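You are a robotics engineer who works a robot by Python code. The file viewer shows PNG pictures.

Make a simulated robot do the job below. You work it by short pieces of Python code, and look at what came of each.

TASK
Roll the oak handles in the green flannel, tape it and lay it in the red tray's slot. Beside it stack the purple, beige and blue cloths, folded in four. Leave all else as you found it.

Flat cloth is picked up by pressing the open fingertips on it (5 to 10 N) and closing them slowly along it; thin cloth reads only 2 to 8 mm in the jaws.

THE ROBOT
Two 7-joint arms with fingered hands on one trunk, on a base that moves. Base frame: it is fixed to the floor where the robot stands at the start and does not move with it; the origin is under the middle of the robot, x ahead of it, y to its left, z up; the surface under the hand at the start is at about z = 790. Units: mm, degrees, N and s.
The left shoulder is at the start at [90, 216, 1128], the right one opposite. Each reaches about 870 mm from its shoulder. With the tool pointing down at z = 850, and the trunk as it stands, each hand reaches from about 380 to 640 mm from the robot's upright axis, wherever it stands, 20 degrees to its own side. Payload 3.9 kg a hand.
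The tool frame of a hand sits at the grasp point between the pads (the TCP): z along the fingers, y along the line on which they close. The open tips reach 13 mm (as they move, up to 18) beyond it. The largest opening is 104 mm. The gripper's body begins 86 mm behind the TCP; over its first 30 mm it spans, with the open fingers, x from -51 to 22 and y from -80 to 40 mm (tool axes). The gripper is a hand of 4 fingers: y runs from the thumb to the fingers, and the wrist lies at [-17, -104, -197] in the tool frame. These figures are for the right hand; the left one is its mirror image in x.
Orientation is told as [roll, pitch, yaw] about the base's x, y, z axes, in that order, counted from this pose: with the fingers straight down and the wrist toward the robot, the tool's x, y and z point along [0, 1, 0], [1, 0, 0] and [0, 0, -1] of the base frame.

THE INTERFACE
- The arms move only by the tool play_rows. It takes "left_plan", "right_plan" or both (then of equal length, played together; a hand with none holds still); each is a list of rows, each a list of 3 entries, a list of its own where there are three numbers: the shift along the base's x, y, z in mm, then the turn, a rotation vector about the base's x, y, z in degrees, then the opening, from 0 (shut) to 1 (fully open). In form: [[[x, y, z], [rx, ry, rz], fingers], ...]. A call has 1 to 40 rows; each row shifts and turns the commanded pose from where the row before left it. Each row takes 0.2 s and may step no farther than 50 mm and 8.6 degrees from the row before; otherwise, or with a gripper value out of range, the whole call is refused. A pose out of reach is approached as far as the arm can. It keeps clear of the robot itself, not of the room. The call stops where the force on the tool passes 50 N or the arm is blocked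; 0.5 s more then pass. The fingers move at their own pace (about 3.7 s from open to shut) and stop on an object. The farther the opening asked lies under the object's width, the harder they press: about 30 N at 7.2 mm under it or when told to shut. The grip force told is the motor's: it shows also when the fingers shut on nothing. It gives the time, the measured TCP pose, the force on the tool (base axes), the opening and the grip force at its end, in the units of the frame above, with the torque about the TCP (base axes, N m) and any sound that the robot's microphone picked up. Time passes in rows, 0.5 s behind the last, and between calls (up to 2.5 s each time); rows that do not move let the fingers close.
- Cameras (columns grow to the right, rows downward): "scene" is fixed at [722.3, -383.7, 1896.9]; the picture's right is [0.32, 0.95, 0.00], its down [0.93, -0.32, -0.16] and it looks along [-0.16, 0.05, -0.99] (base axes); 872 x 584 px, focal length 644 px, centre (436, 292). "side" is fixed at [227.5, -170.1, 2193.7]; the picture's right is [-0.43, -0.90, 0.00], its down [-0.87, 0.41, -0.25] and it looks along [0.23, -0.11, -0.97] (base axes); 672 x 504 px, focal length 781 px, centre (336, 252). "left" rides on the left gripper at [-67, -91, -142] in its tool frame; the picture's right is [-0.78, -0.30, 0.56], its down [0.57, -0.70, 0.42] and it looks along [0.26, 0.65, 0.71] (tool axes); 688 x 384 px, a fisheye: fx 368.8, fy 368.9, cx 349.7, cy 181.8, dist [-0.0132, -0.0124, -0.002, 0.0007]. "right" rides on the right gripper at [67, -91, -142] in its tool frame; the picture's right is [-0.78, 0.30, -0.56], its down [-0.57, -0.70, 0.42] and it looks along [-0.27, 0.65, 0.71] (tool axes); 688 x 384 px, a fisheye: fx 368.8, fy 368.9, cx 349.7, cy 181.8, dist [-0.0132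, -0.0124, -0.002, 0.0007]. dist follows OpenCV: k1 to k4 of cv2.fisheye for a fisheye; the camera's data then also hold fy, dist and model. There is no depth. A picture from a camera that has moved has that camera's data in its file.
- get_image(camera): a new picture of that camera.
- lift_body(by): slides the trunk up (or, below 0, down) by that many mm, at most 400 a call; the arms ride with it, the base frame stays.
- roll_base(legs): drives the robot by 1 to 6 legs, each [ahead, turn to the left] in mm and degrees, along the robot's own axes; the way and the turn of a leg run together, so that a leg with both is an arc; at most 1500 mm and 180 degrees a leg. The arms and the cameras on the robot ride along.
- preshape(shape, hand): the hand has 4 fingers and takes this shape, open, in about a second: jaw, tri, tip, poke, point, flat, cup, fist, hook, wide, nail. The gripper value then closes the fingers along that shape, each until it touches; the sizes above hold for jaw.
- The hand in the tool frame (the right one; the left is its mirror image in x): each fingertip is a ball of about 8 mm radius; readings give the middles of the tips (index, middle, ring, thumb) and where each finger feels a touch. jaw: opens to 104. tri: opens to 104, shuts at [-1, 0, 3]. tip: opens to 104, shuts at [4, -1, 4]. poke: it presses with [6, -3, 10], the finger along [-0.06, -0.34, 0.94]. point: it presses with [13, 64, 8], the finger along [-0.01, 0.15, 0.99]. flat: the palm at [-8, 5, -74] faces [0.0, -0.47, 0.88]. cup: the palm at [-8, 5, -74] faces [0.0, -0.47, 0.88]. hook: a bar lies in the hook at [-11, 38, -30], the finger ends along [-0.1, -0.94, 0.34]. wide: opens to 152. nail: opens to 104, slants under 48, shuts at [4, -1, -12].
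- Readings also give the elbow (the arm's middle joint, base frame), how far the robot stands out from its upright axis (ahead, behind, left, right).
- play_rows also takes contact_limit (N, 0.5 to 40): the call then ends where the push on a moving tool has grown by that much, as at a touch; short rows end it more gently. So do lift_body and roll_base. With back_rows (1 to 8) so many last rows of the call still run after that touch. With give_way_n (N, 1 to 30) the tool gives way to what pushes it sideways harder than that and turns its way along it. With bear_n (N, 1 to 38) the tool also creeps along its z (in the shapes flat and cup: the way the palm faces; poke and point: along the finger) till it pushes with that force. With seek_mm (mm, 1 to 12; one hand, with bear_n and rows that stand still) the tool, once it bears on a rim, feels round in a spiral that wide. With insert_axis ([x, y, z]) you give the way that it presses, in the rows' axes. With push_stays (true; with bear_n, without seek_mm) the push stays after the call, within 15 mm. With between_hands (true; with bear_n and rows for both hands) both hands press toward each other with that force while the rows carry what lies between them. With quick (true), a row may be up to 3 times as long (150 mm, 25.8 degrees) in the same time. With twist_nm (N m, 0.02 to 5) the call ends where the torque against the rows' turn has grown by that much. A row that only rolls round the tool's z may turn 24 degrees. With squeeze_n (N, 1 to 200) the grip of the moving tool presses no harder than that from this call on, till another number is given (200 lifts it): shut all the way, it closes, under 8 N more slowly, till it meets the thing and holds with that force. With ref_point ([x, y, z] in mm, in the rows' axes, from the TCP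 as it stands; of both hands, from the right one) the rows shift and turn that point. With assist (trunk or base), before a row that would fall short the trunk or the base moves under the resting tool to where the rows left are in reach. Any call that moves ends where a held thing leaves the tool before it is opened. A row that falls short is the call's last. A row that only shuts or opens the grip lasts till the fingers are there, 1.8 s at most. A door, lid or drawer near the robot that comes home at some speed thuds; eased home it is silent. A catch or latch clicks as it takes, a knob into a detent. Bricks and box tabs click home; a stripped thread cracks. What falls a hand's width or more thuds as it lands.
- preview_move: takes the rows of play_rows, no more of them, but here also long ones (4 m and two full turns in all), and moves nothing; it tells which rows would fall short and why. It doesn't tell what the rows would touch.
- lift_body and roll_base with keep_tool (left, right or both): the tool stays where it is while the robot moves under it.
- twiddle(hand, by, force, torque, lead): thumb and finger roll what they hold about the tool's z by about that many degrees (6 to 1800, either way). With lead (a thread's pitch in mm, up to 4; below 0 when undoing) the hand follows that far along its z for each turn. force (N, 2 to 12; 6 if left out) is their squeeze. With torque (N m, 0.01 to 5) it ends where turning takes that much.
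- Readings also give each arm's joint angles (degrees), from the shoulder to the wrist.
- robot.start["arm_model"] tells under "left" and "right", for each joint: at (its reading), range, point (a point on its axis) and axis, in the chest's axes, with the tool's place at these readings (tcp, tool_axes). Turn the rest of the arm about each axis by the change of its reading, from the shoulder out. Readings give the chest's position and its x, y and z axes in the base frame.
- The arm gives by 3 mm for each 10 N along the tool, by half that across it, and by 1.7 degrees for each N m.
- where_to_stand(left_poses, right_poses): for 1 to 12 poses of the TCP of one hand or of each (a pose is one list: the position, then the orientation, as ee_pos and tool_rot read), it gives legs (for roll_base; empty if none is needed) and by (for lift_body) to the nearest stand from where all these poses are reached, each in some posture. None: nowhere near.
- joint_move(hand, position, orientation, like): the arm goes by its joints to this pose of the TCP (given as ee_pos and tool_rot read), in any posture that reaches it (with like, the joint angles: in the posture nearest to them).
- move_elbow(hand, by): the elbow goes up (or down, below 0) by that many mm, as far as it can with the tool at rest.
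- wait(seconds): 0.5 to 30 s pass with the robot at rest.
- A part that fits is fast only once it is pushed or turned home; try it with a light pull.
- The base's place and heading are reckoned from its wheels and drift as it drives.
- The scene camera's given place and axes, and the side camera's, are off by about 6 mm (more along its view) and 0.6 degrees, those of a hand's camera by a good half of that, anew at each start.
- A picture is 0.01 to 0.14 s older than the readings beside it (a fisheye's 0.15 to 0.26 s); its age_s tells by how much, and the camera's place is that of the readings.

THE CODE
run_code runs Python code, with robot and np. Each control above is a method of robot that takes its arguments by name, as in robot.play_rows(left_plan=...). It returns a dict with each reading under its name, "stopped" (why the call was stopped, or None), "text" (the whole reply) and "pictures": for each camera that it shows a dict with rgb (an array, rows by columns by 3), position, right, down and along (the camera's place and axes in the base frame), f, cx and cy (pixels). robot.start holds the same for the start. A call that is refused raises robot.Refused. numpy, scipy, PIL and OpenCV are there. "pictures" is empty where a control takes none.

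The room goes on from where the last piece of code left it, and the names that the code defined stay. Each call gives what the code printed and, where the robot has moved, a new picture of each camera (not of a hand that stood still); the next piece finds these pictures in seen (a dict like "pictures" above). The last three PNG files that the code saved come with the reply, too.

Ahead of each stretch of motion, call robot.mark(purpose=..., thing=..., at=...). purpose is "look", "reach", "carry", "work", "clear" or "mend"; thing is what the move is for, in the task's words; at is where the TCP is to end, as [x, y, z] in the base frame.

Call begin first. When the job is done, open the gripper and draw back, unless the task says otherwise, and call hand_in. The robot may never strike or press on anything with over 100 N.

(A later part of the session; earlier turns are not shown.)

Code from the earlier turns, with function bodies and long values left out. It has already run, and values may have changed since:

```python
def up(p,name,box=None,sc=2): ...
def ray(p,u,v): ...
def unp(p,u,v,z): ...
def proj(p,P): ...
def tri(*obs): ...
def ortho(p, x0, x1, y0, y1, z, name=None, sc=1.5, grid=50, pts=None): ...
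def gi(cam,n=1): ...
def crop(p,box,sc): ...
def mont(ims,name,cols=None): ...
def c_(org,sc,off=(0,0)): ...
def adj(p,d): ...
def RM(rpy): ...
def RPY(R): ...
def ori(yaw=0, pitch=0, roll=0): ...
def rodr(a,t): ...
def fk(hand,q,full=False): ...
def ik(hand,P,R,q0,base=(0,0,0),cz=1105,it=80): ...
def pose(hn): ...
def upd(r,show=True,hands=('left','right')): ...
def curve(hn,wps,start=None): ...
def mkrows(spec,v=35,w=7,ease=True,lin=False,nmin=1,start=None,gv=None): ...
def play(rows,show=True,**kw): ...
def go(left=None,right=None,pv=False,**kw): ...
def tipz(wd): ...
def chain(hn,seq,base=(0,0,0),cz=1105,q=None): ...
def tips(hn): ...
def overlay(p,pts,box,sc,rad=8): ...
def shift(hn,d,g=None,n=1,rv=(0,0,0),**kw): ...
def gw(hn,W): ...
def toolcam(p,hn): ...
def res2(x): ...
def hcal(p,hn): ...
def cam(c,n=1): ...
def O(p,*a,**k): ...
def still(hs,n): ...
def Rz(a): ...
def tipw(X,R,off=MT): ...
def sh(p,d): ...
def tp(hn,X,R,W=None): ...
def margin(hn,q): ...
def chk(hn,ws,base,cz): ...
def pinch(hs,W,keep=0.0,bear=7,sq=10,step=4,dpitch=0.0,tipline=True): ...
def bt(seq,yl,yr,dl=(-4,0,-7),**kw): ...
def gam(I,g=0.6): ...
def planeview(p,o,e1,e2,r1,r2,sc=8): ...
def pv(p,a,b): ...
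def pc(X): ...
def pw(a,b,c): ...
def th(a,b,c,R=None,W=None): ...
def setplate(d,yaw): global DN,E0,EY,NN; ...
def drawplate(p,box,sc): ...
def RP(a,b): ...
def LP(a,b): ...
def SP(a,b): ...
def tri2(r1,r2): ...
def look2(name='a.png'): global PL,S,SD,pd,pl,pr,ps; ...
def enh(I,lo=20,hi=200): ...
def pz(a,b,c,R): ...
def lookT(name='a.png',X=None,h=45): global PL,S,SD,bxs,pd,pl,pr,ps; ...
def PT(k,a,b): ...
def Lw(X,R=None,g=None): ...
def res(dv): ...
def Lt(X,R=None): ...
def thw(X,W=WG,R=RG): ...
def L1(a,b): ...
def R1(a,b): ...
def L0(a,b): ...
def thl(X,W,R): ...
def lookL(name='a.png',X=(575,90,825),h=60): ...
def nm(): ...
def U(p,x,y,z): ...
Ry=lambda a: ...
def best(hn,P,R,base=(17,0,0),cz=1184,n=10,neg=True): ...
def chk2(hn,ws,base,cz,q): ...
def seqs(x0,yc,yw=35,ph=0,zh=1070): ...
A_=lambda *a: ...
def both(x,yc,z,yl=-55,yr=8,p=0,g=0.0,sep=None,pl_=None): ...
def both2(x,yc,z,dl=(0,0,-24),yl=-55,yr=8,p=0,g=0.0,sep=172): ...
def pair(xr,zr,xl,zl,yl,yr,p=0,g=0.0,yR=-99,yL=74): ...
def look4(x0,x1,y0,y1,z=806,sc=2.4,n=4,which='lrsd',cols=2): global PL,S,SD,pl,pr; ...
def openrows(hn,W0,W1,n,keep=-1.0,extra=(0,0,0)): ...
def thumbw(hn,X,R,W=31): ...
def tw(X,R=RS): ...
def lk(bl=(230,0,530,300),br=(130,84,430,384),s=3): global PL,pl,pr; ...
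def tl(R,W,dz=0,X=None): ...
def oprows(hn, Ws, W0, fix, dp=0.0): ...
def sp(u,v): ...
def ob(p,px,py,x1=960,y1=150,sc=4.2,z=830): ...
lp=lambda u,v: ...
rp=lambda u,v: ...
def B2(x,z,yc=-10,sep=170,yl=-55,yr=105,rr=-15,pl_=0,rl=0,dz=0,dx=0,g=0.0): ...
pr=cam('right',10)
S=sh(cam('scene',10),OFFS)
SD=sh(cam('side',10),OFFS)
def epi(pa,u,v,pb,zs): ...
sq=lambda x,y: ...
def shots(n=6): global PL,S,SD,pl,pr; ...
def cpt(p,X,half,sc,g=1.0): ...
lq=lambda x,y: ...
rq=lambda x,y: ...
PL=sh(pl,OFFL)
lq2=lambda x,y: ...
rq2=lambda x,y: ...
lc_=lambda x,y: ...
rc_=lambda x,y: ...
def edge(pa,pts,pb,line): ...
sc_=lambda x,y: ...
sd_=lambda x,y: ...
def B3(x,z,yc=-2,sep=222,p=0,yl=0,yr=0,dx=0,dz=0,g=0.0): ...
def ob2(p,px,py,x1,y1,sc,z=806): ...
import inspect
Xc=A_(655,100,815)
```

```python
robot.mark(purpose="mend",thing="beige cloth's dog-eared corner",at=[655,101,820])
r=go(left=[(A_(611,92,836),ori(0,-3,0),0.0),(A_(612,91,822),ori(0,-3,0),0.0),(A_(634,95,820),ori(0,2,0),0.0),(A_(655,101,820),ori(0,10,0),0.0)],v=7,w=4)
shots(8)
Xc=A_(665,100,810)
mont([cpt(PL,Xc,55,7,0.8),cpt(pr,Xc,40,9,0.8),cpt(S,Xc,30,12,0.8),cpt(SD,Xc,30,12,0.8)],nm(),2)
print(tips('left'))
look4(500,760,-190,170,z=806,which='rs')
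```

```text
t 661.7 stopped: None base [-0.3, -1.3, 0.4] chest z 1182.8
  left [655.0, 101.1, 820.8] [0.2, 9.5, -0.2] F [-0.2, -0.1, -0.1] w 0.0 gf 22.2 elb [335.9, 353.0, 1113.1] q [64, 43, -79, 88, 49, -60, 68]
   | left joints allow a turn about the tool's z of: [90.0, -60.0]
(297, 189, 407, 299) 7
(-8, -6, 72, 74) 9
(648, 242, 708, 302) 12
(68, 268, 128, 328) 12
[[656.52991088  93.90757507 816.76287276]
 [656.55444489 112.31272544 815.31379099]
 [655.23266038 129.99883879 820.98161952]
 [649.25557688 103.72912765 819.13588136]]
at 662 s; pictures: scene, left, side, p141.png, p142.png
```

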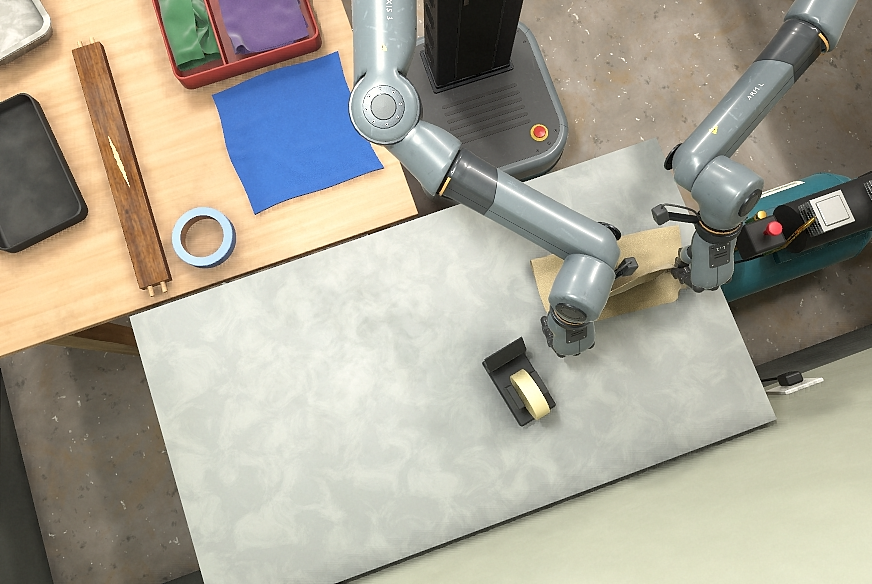

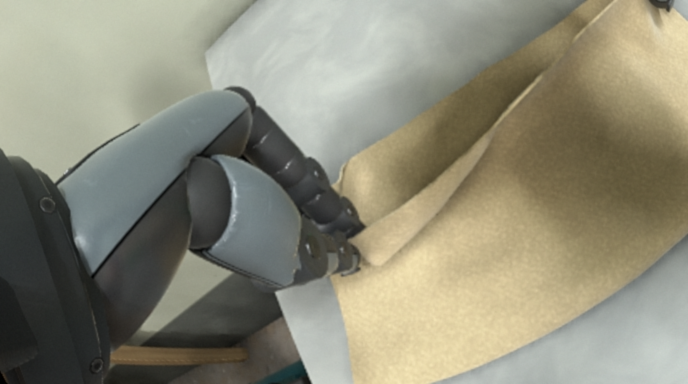

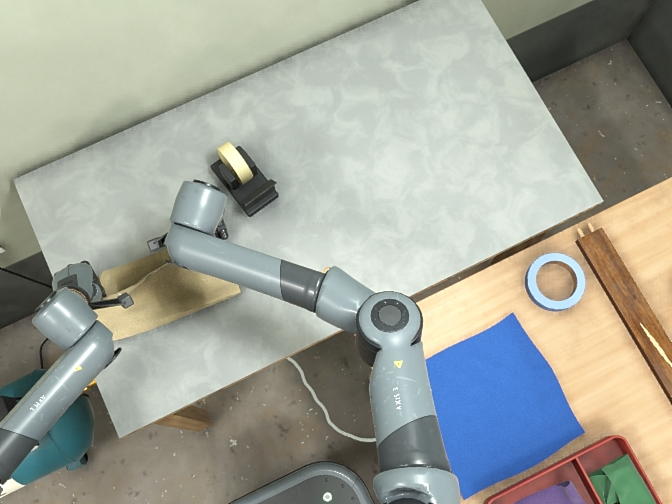

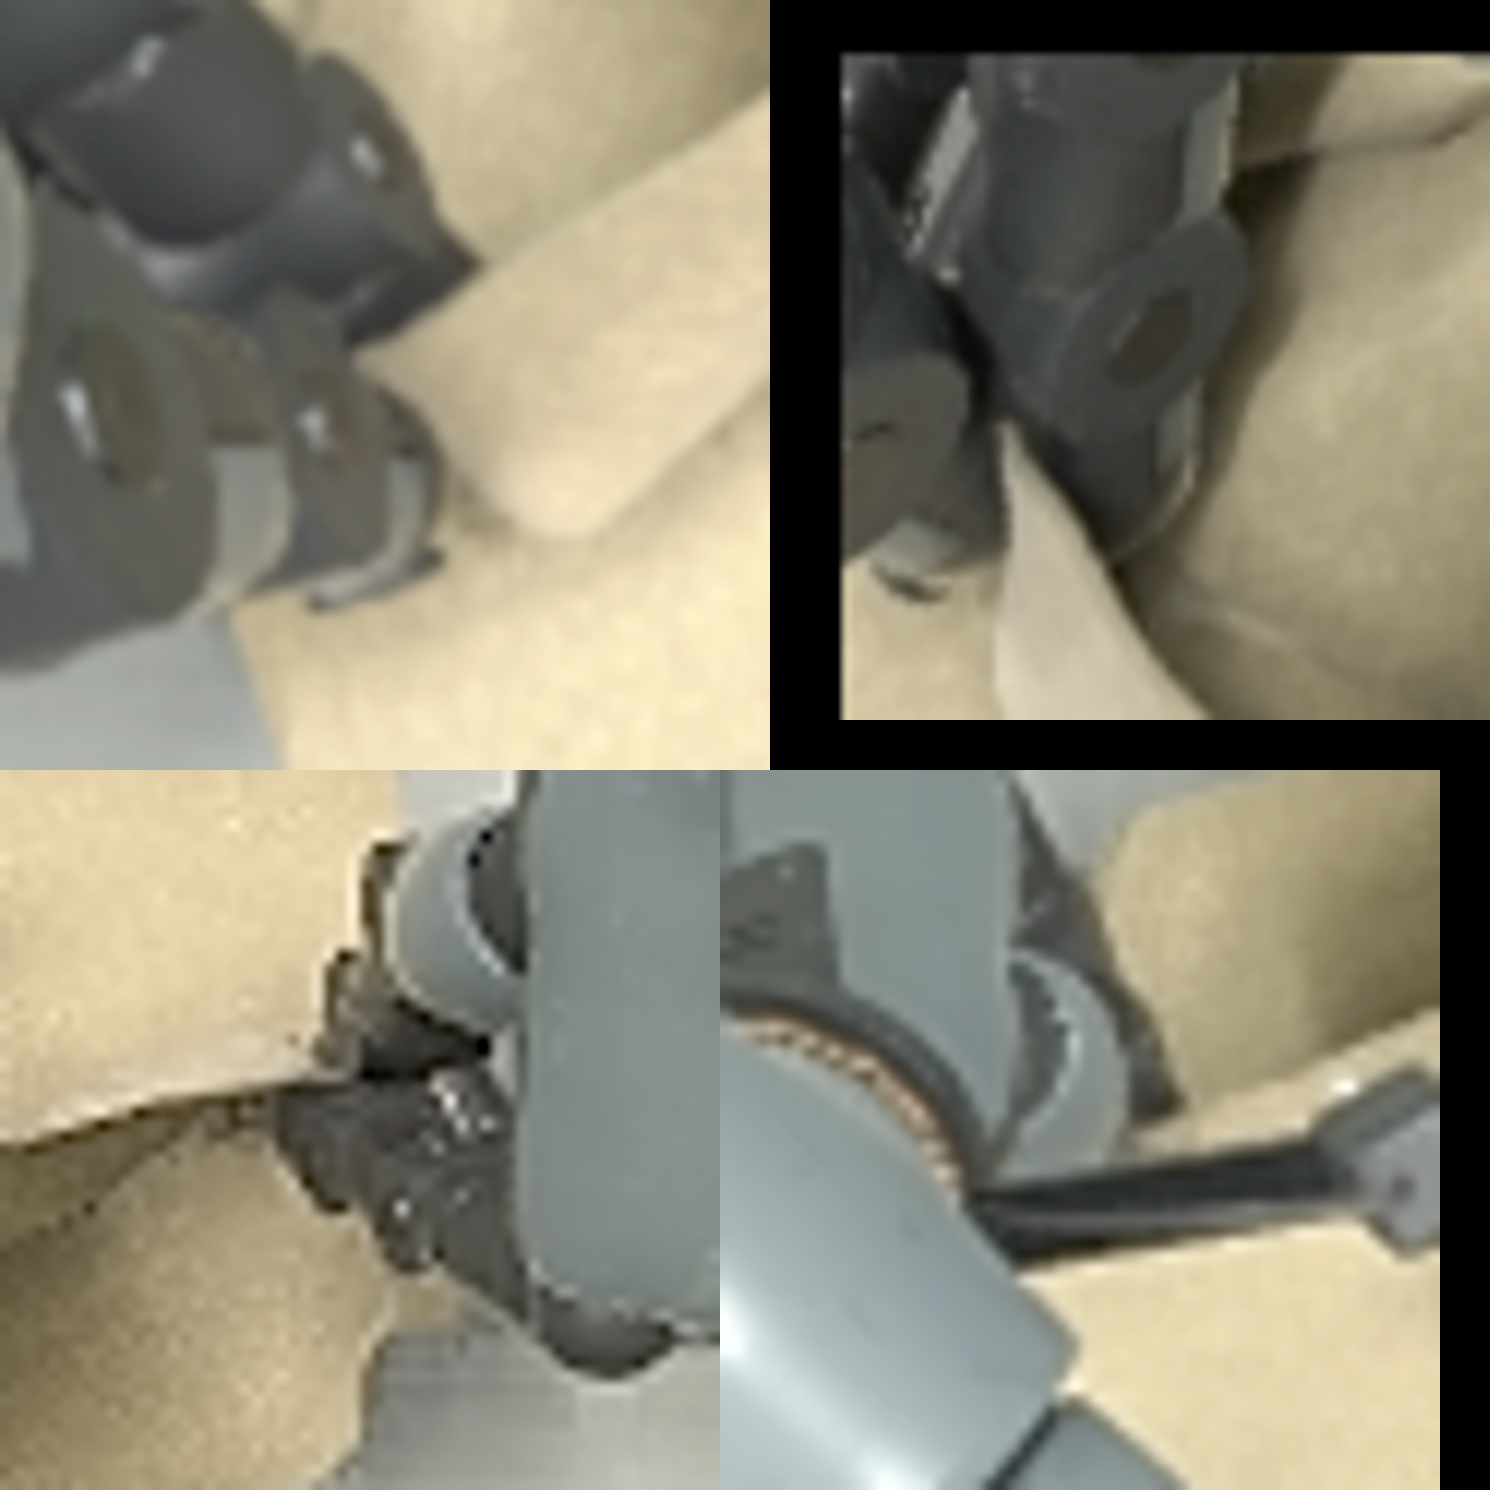

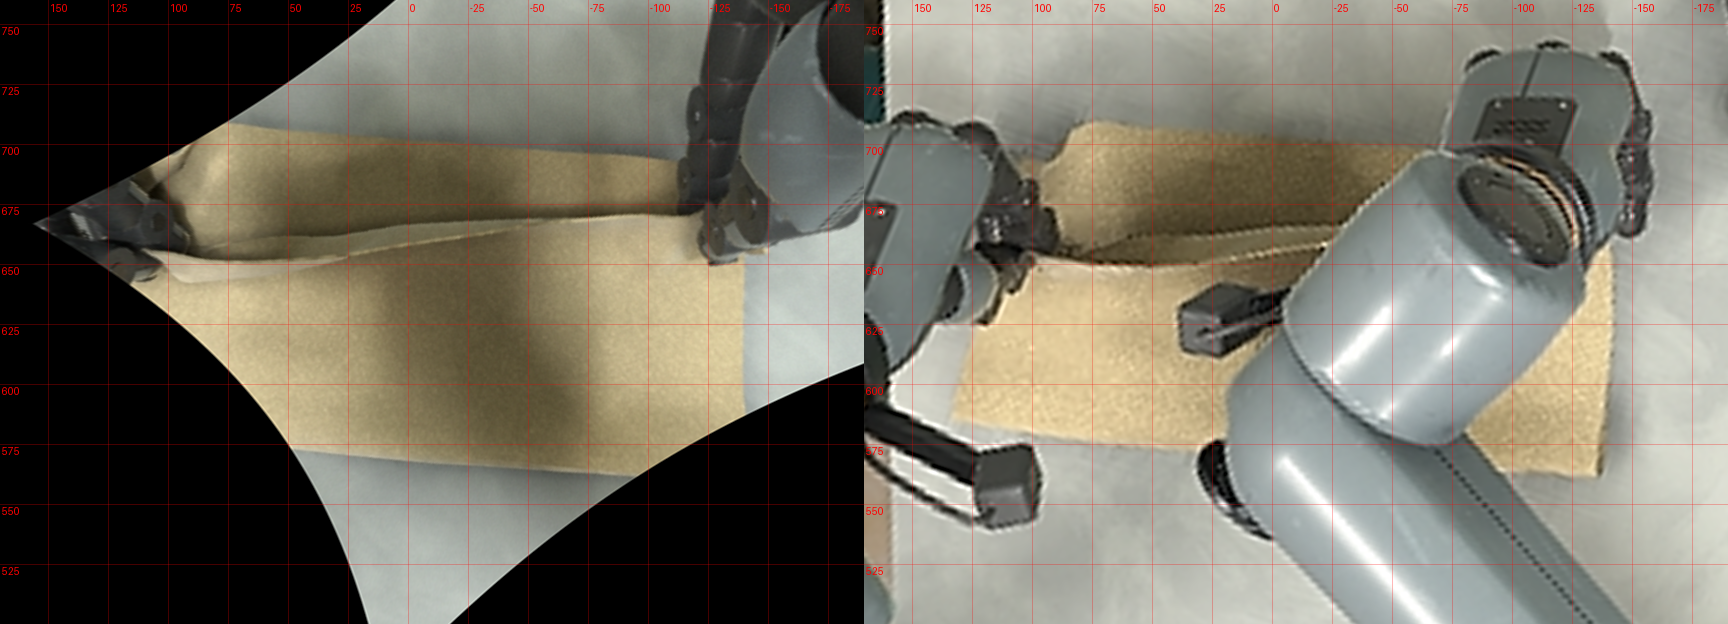

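```python
Xc=A_(690,100,812)
mont([cpt(PL,Xc,45,8,0.8),cpt(pr,Xc,40,9,0.8),cpt(S,Xc,24,15,0.8),cpt(SD,Xc,24,15,0.8)],nm(),2)
```

```text
(287, 160, 377, 250) 8
(19, -39, 99, 41) 9
(660, 262, 708, 310) 15
(69, 262, 117, 310) 15
at 662 s; pictures: p143.png
```

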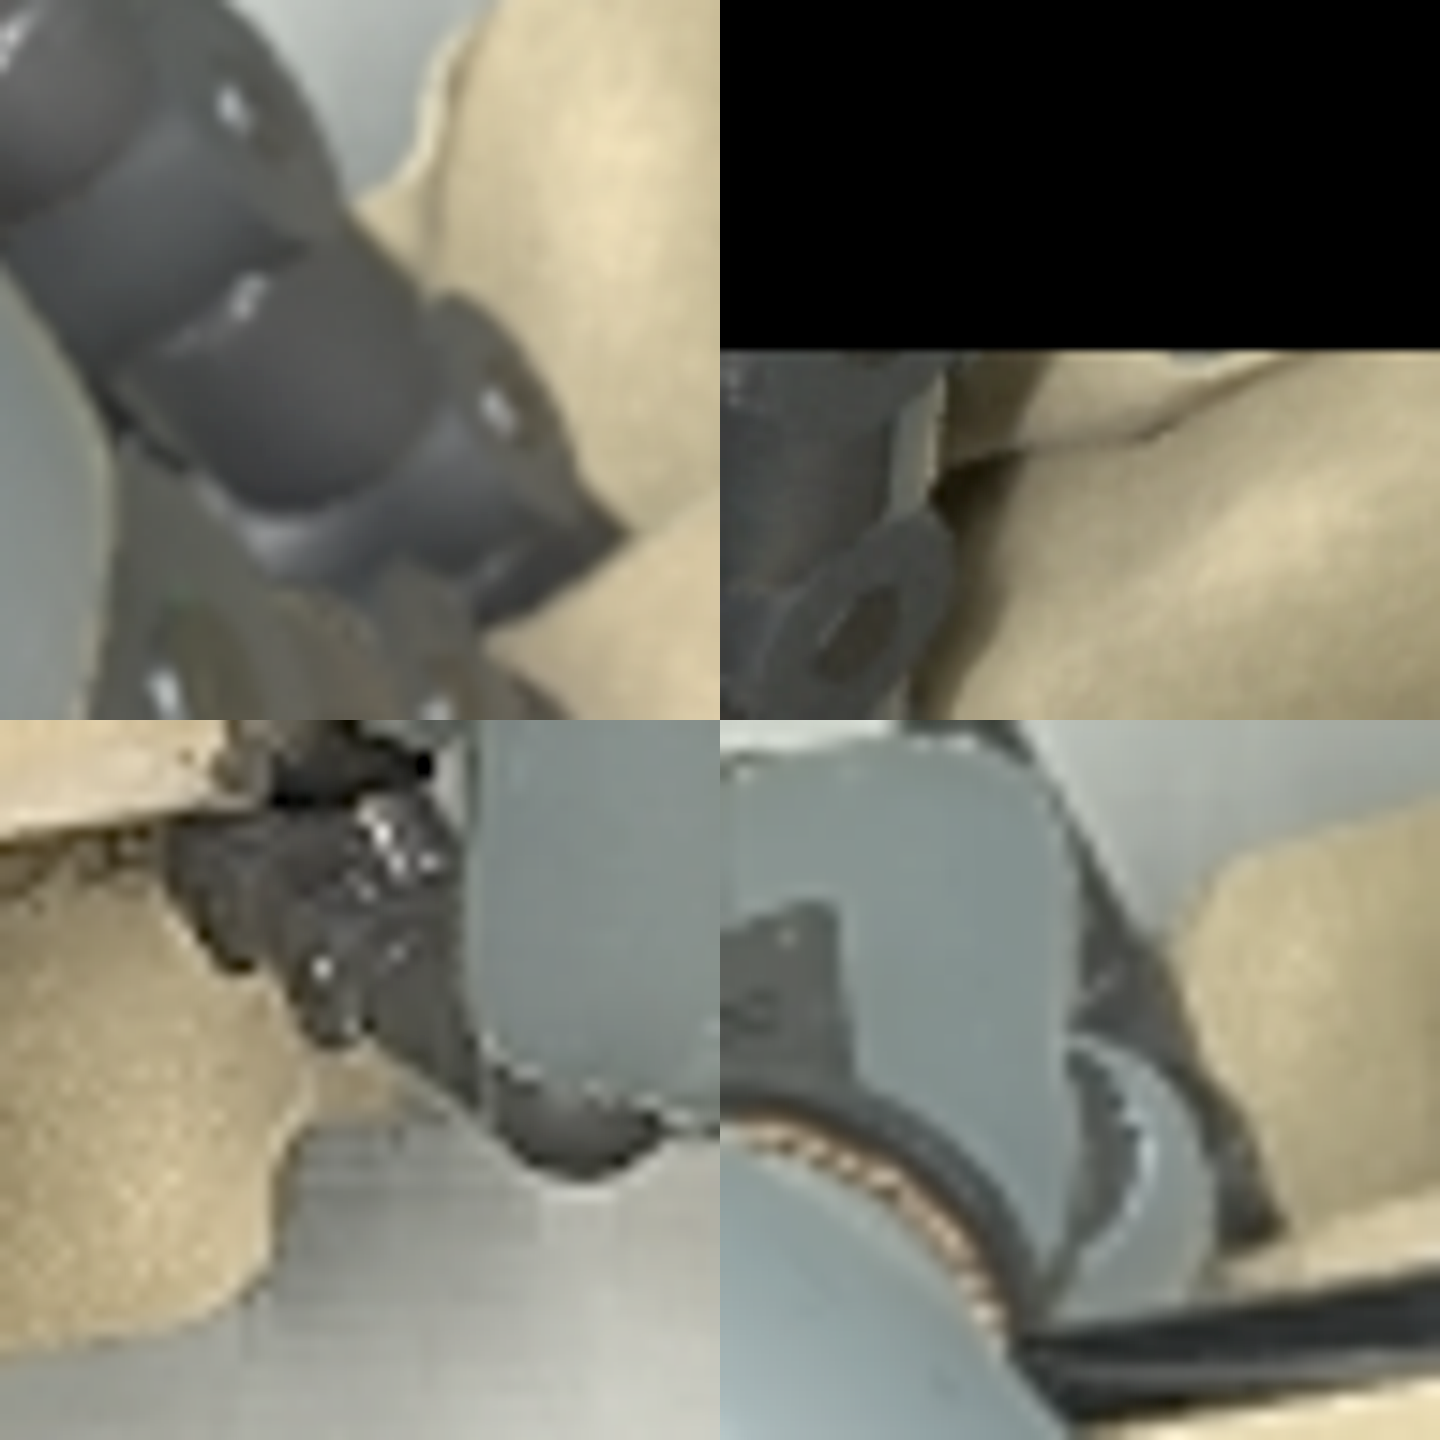

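```python
robot.mark(purpose="mend",thing="beige cloth (pin it, smooth its corner)",at=[668,-121,820])
r=shift('right',(4,0,-6),n=1,show=False)
r=play(still(['right'],6),bear_n=10,push_stays=True)
print(r['text'][:900])
robot.mark(purpose="mend",thing="beige cloth's dog-eared corner",at=[668,103,820])
r=go(left=[(A_(668,103,821),ori(0,25,0),0.0)],v=4,w=4)
shots(8)
Xc=A_(690,100,812)
mont([cpt(PL,Xc,45,8,0.8),cpt(pr,Xc,40,9,0.8),cpt(S,Xc,24,15,0.8),cpt(SD,Xc,24,15,0.8)],nm(),2)
print(tips('left'))
look4(500,760,-190,170,z=806,which='rs')
```

```text
t 663.8 stopped: None base [-0.3, -1.3, 0.4] chest z 1183.1
  right [669.5, -121.1, 821.6] [0.0, 24.6, 0.1] F [1.9, -0.8, 10.2] w 0.0 gf 14.8 elb [352.9, -308.0, 1093.0] q [62, 34, -65, 68, 63, -73, 46]
   | left_mean force: [-0.07, -0.02, -0.22]
   | right_mean force: [1.14, -0.38, 6.71]
   | right_still pressing with: 10
   | right joints allow a turn about the tool's z of: [50.0, -50.0]
time: 663.8
left_ee_pos: [654.3, 101.3, 820.8]
left_tool_rot: [0.3, 9.8, -0.2]
left_force: [0.0, 0.0, -0.1]
left_mean force: [-0.07, -0.02, -0.22]
left_moment: [-0.06, -0.03, -0.04]
left_grip_width: 0.0
left_gripper_force: 21.8
left_shape: jaw
left_fingertips: [[-7.2, 2.2, 3.7], [11.2, 2.4, 5.2], [28.9, 0.1, -0.1], [2.6, -5.4, 2.6]]
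left_joint angles: [64.7, 43.1, -80.5, 87.2, 49.9, -59.9, 68.5]
left_elbow: [337.7, 352.0, 1117.0]
right_ee_pos: [669.5, -121.1, 821.6]
right_tool_rot: [0.0, 24.6, 0.1]
right_force: [1.9, -0.8, 10.2]
right_mean force: [1.14, -0.38, 6.71]
right_still pressing with: 10
right_moment: [0.05, -0.01, 0.0]
right_grip_width: 0.0
right_gripper_force: 14.8
right_shape: jaw
right_fingertips: [[6.2, 3.8, 5.3], [-10.8, 2.7, 5.3], [-28.7, -0.7, -0.3], [-0.1, -8.5, 4.1]]
right_joint angles: [61.9, 34.0, -65.0, 67.7, 62.7, -72.8, 45.9]
right_elbow: [352.9, -308.0, 1093.0]
ri
t 666.0 stopped: None base [-0.3, -1.3, 0.4] chest z 1183.0
  left [668.3, 103.3, 820.4] [0.1, 25.0, 0.2] F [-0.1, -0.1, -0.1] w 0.0 gf 22.2 elb [362.2, 295.0, 1121.0] q [70, 32, -77, 65, 72, -68, 49]
   | right_still pressing with: 10
   | left joints allow a turn about the tool's z of: [50.0, -50.0]
(294, 172, 384, 262) 8
(13, -44, 93, 36) 9
(660, 262, 708, 310) 15
(69, 262, 117, 310) 15
[[668.74998869  96.10799562 816.10551713]
 [670.3506466  113.91471153 814.70239106]
 [668.3533294  132.20014367 820.49408297]
 [662.2999949  105.88360571 820.32985465]]
at 666 s; pictures: scene, right, left, side, p144.png, p145.png
```

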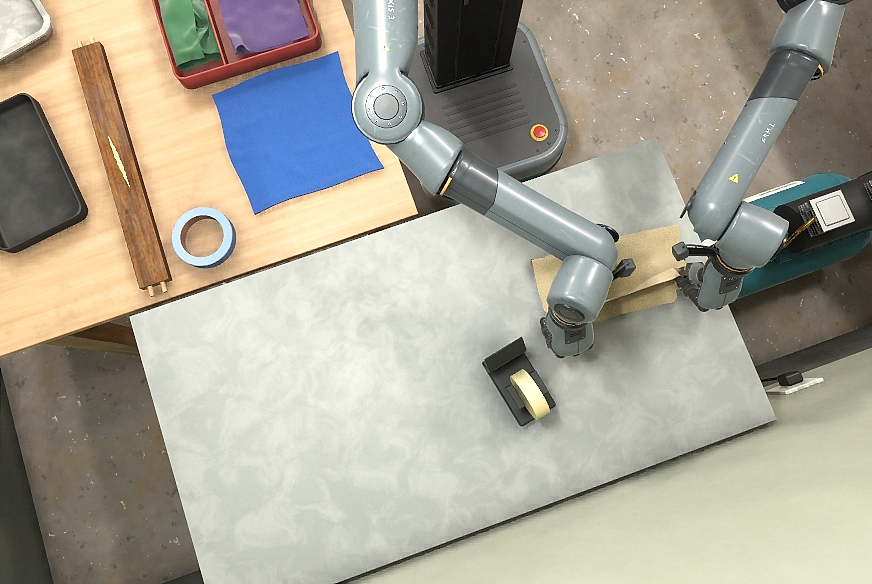

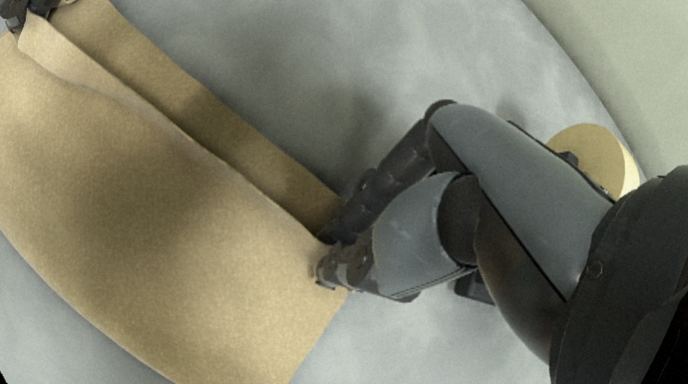

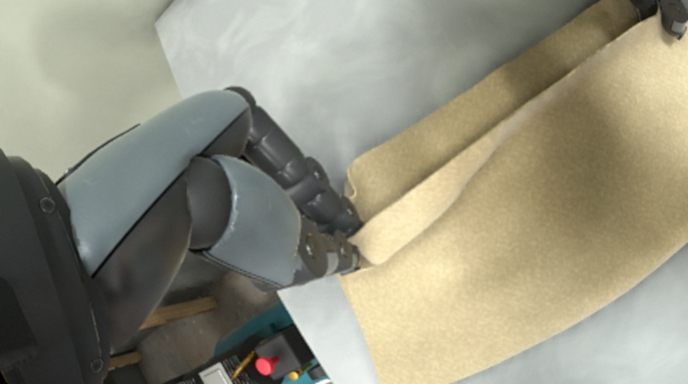

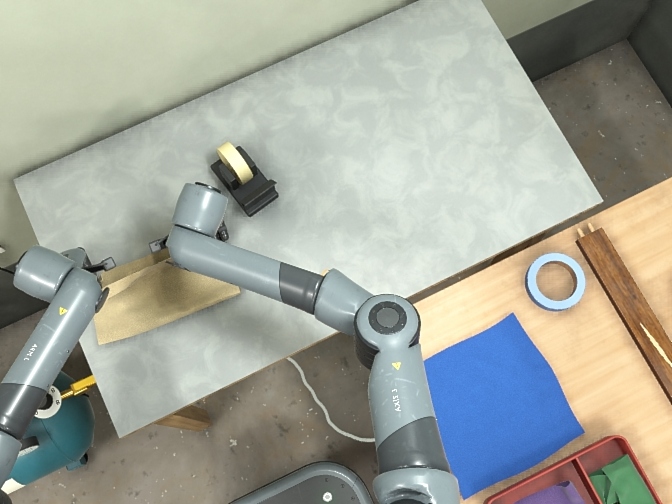

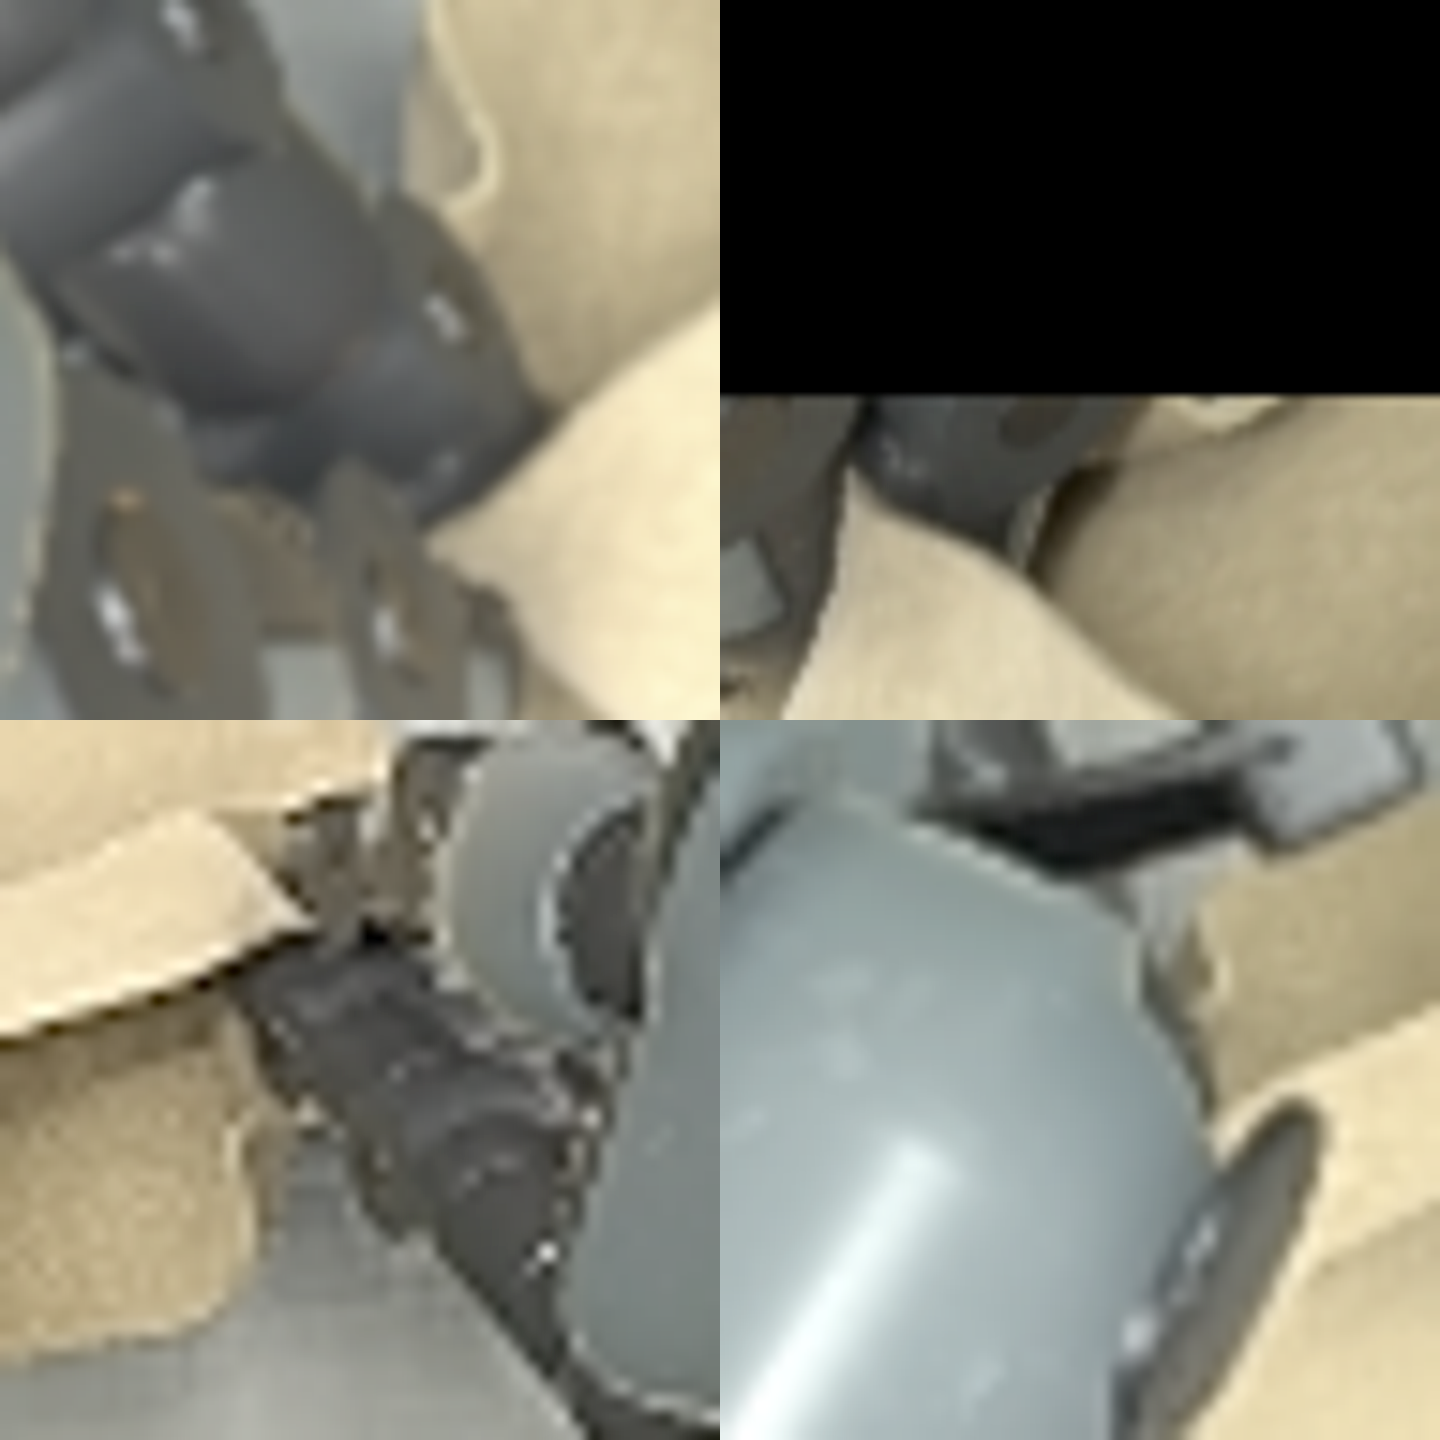

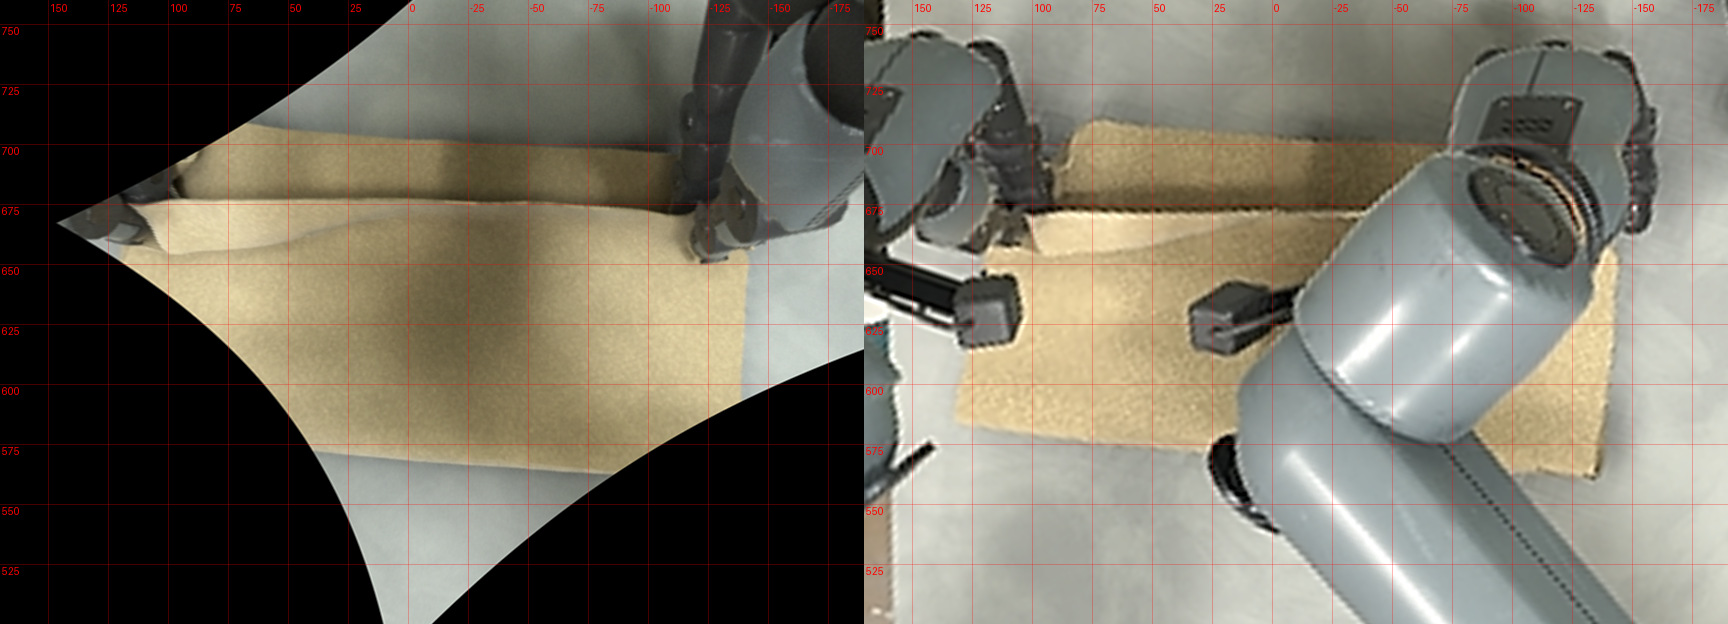

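```python
robot.mark(purpose="mend",thing="beige cloth's dog-eared corner",at=[688,107,819])
r=go(left=[(A_(688,107,819),ori(0,25,0),0.0)],v=4,w=4)
shots(8)
Xc=A_(700,100,812)
mont([cpt(PL,Xc,45,8,0.8),cpt(S,Xc,24,15,0.8)],nm(),2)
print(tips('left'))
look4(500,760,-190,170,z=806,which='ls')
```

```text
t 667.6 stopped: None base [-0.3, -1.3, 0.4] chest z 1183.0
  left [687.8, 107.0, 819.2] [0.1, 25.0, 0.2] F [-0.2, -0.8, -0.1] w 0.0 gf 21.8 elb [367.3, 272.0, 1119.8] q [71, 28, -76, 56, 73, -67, 44]
   | right_still pressing with: 10
   | left joints allow a turn about the tool's z of: [40.0, -40.0]
(308, 184, 398, 274) 8
(662, 267, 710, 315) 15
[[688.24998869  99.80799562 814.90551713]
 [689.8506466  117.61471153 813.50239106]
 [687.8533294  135.90014367 819.29408297]
 [681.7999949  109.58360571 819.12985465]]
at 668 s; pictures: scene, left, side, p146.png, p147.png
```

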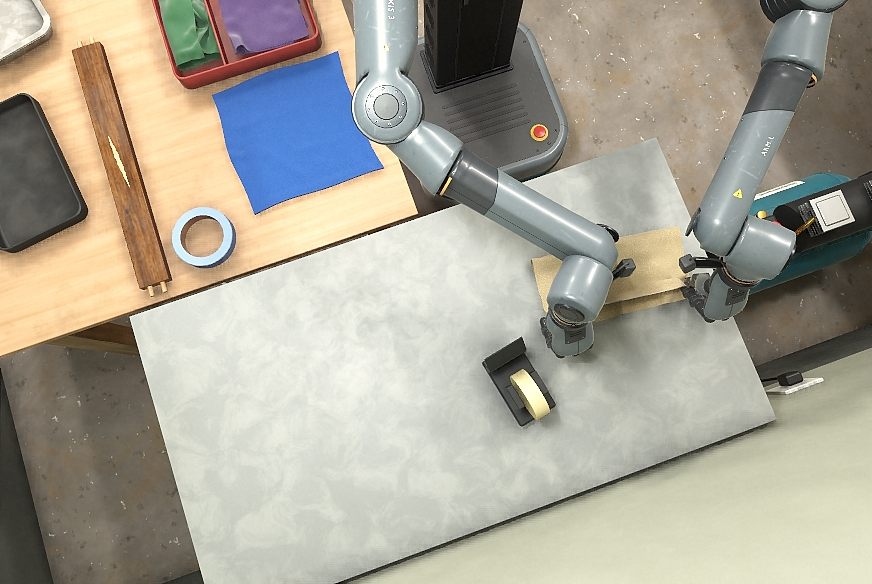

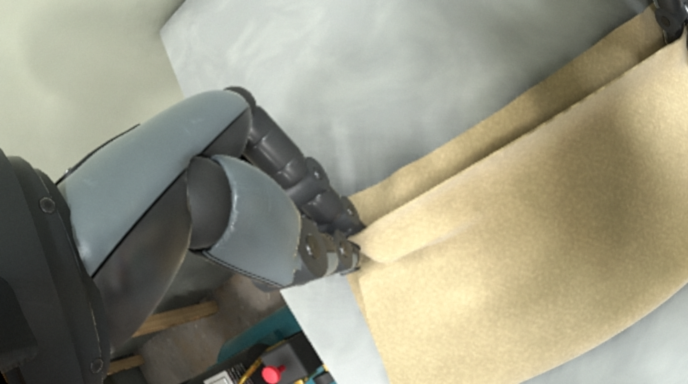

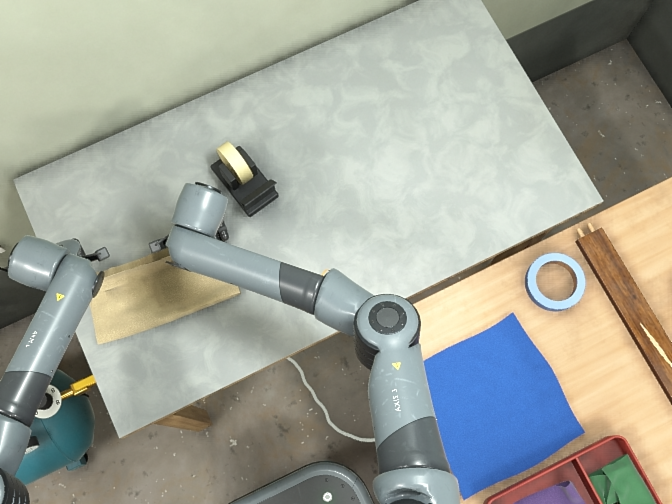

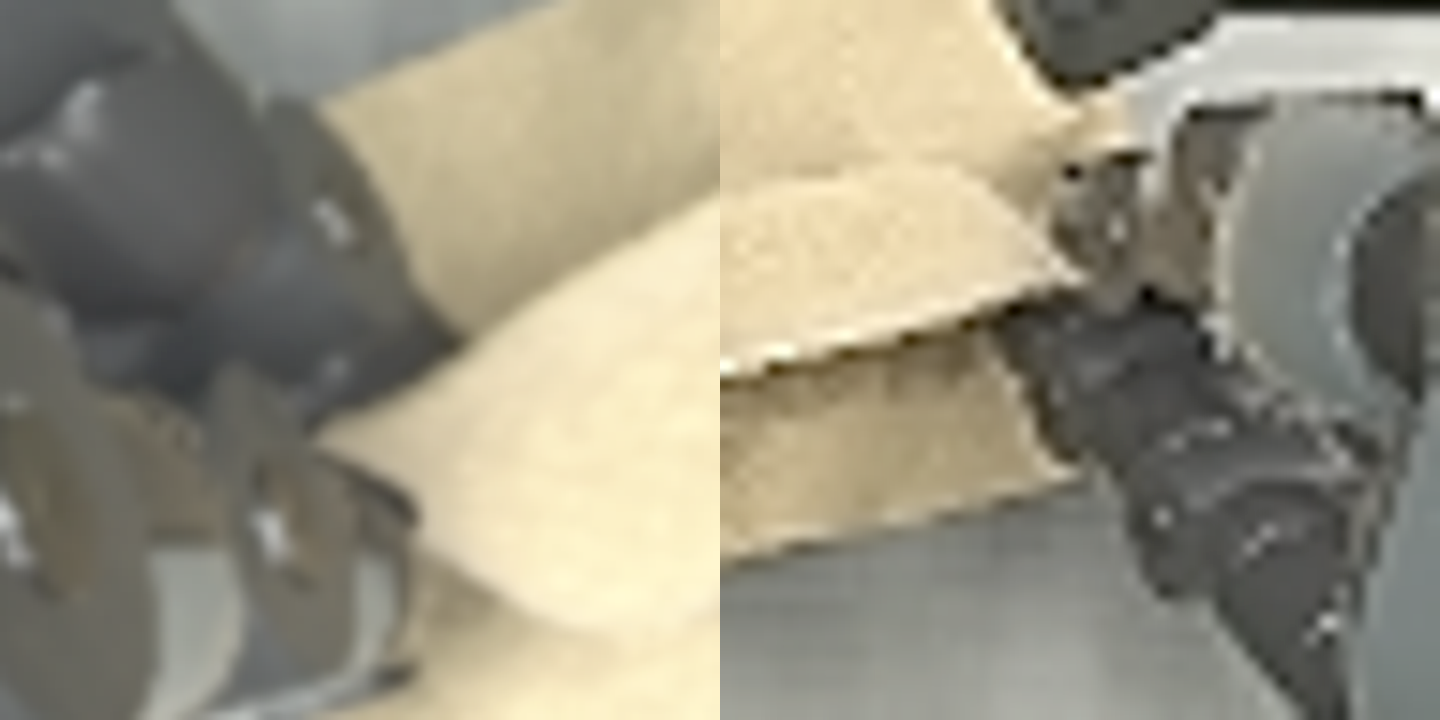

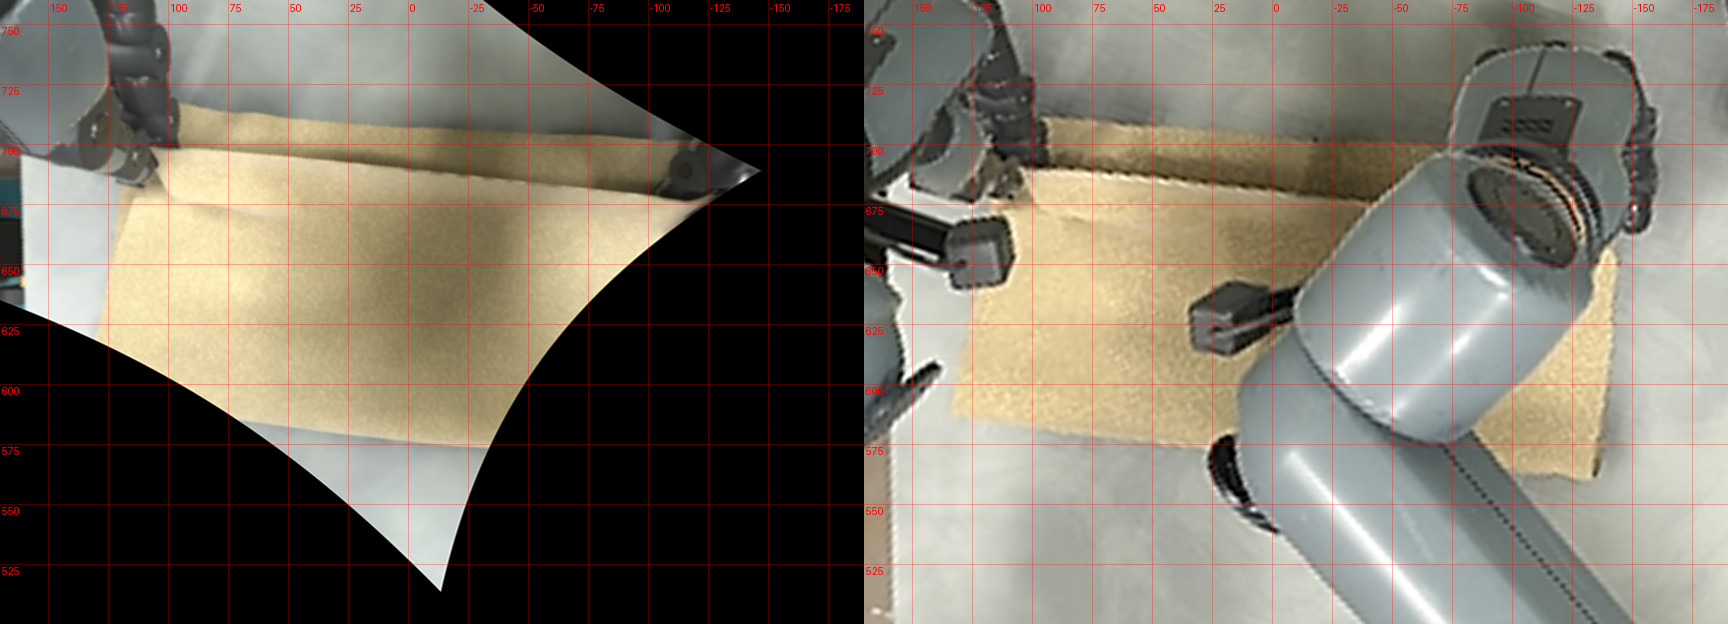

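```python
robot.mark(purpose="work",thing="beige cloth (press the corner, square the fold)",at=[686,107,813])
r=play(still(['left'],6),bear_n=10,push_stays=True)
robot.mark(purpose="work",thing="beige cloth (square the fold)",at=[686,-123,826])
r=go(right=[(A_(675,-122,832),ori(0,25,0),0.0),(A_(686,-123,831),ori(0,25,0),0.0),(A_(688,-123,825),ori(0,25,0),0.0)],v=5,w=4)
look4(530,770,-190,170,z=806)
```

```text
t 669.1 stopped: None base [-0.3, -1.3, 0.4] chest z 1183.2
  left [685.4, 107.1, 813.8] [0.0, 24.6, 0.1] F [1.6, -0.6, 8.4] w 0.0 gf 21.8 elb [365.9, 274.9, 1116.7] q [70, 28, -76, 56, 72, -66, 44]
   | left_mean force: [1.42, -0.74, 6.42]
   | left_still pressing with: 10
   | right_mean force: [1.74, 0.09, 9.15]
   | right_still pressing with: 10
   | left joints allow a turn about the tool's z of: [40.0, -40.0]
t 671.1 stopped: None base [-0.3, -1.3, 0.4] chest z 1183.2
  right [686.1, -123.7, 821.5] [0.3, 25.2, -0.3] F [-1.5, 0.8, 5.4] w 0.0 gf 15.1 elb [359.8, -287.0, 1096.0] q [64, 30, -65, 59, 64, -72, 42]
   | left_still pressing with: 10
   | right joints allow a turn about the tool's z of: [40.0, -40.0]
at 671 s; pictures: scene, right, left, side, p148.png
```

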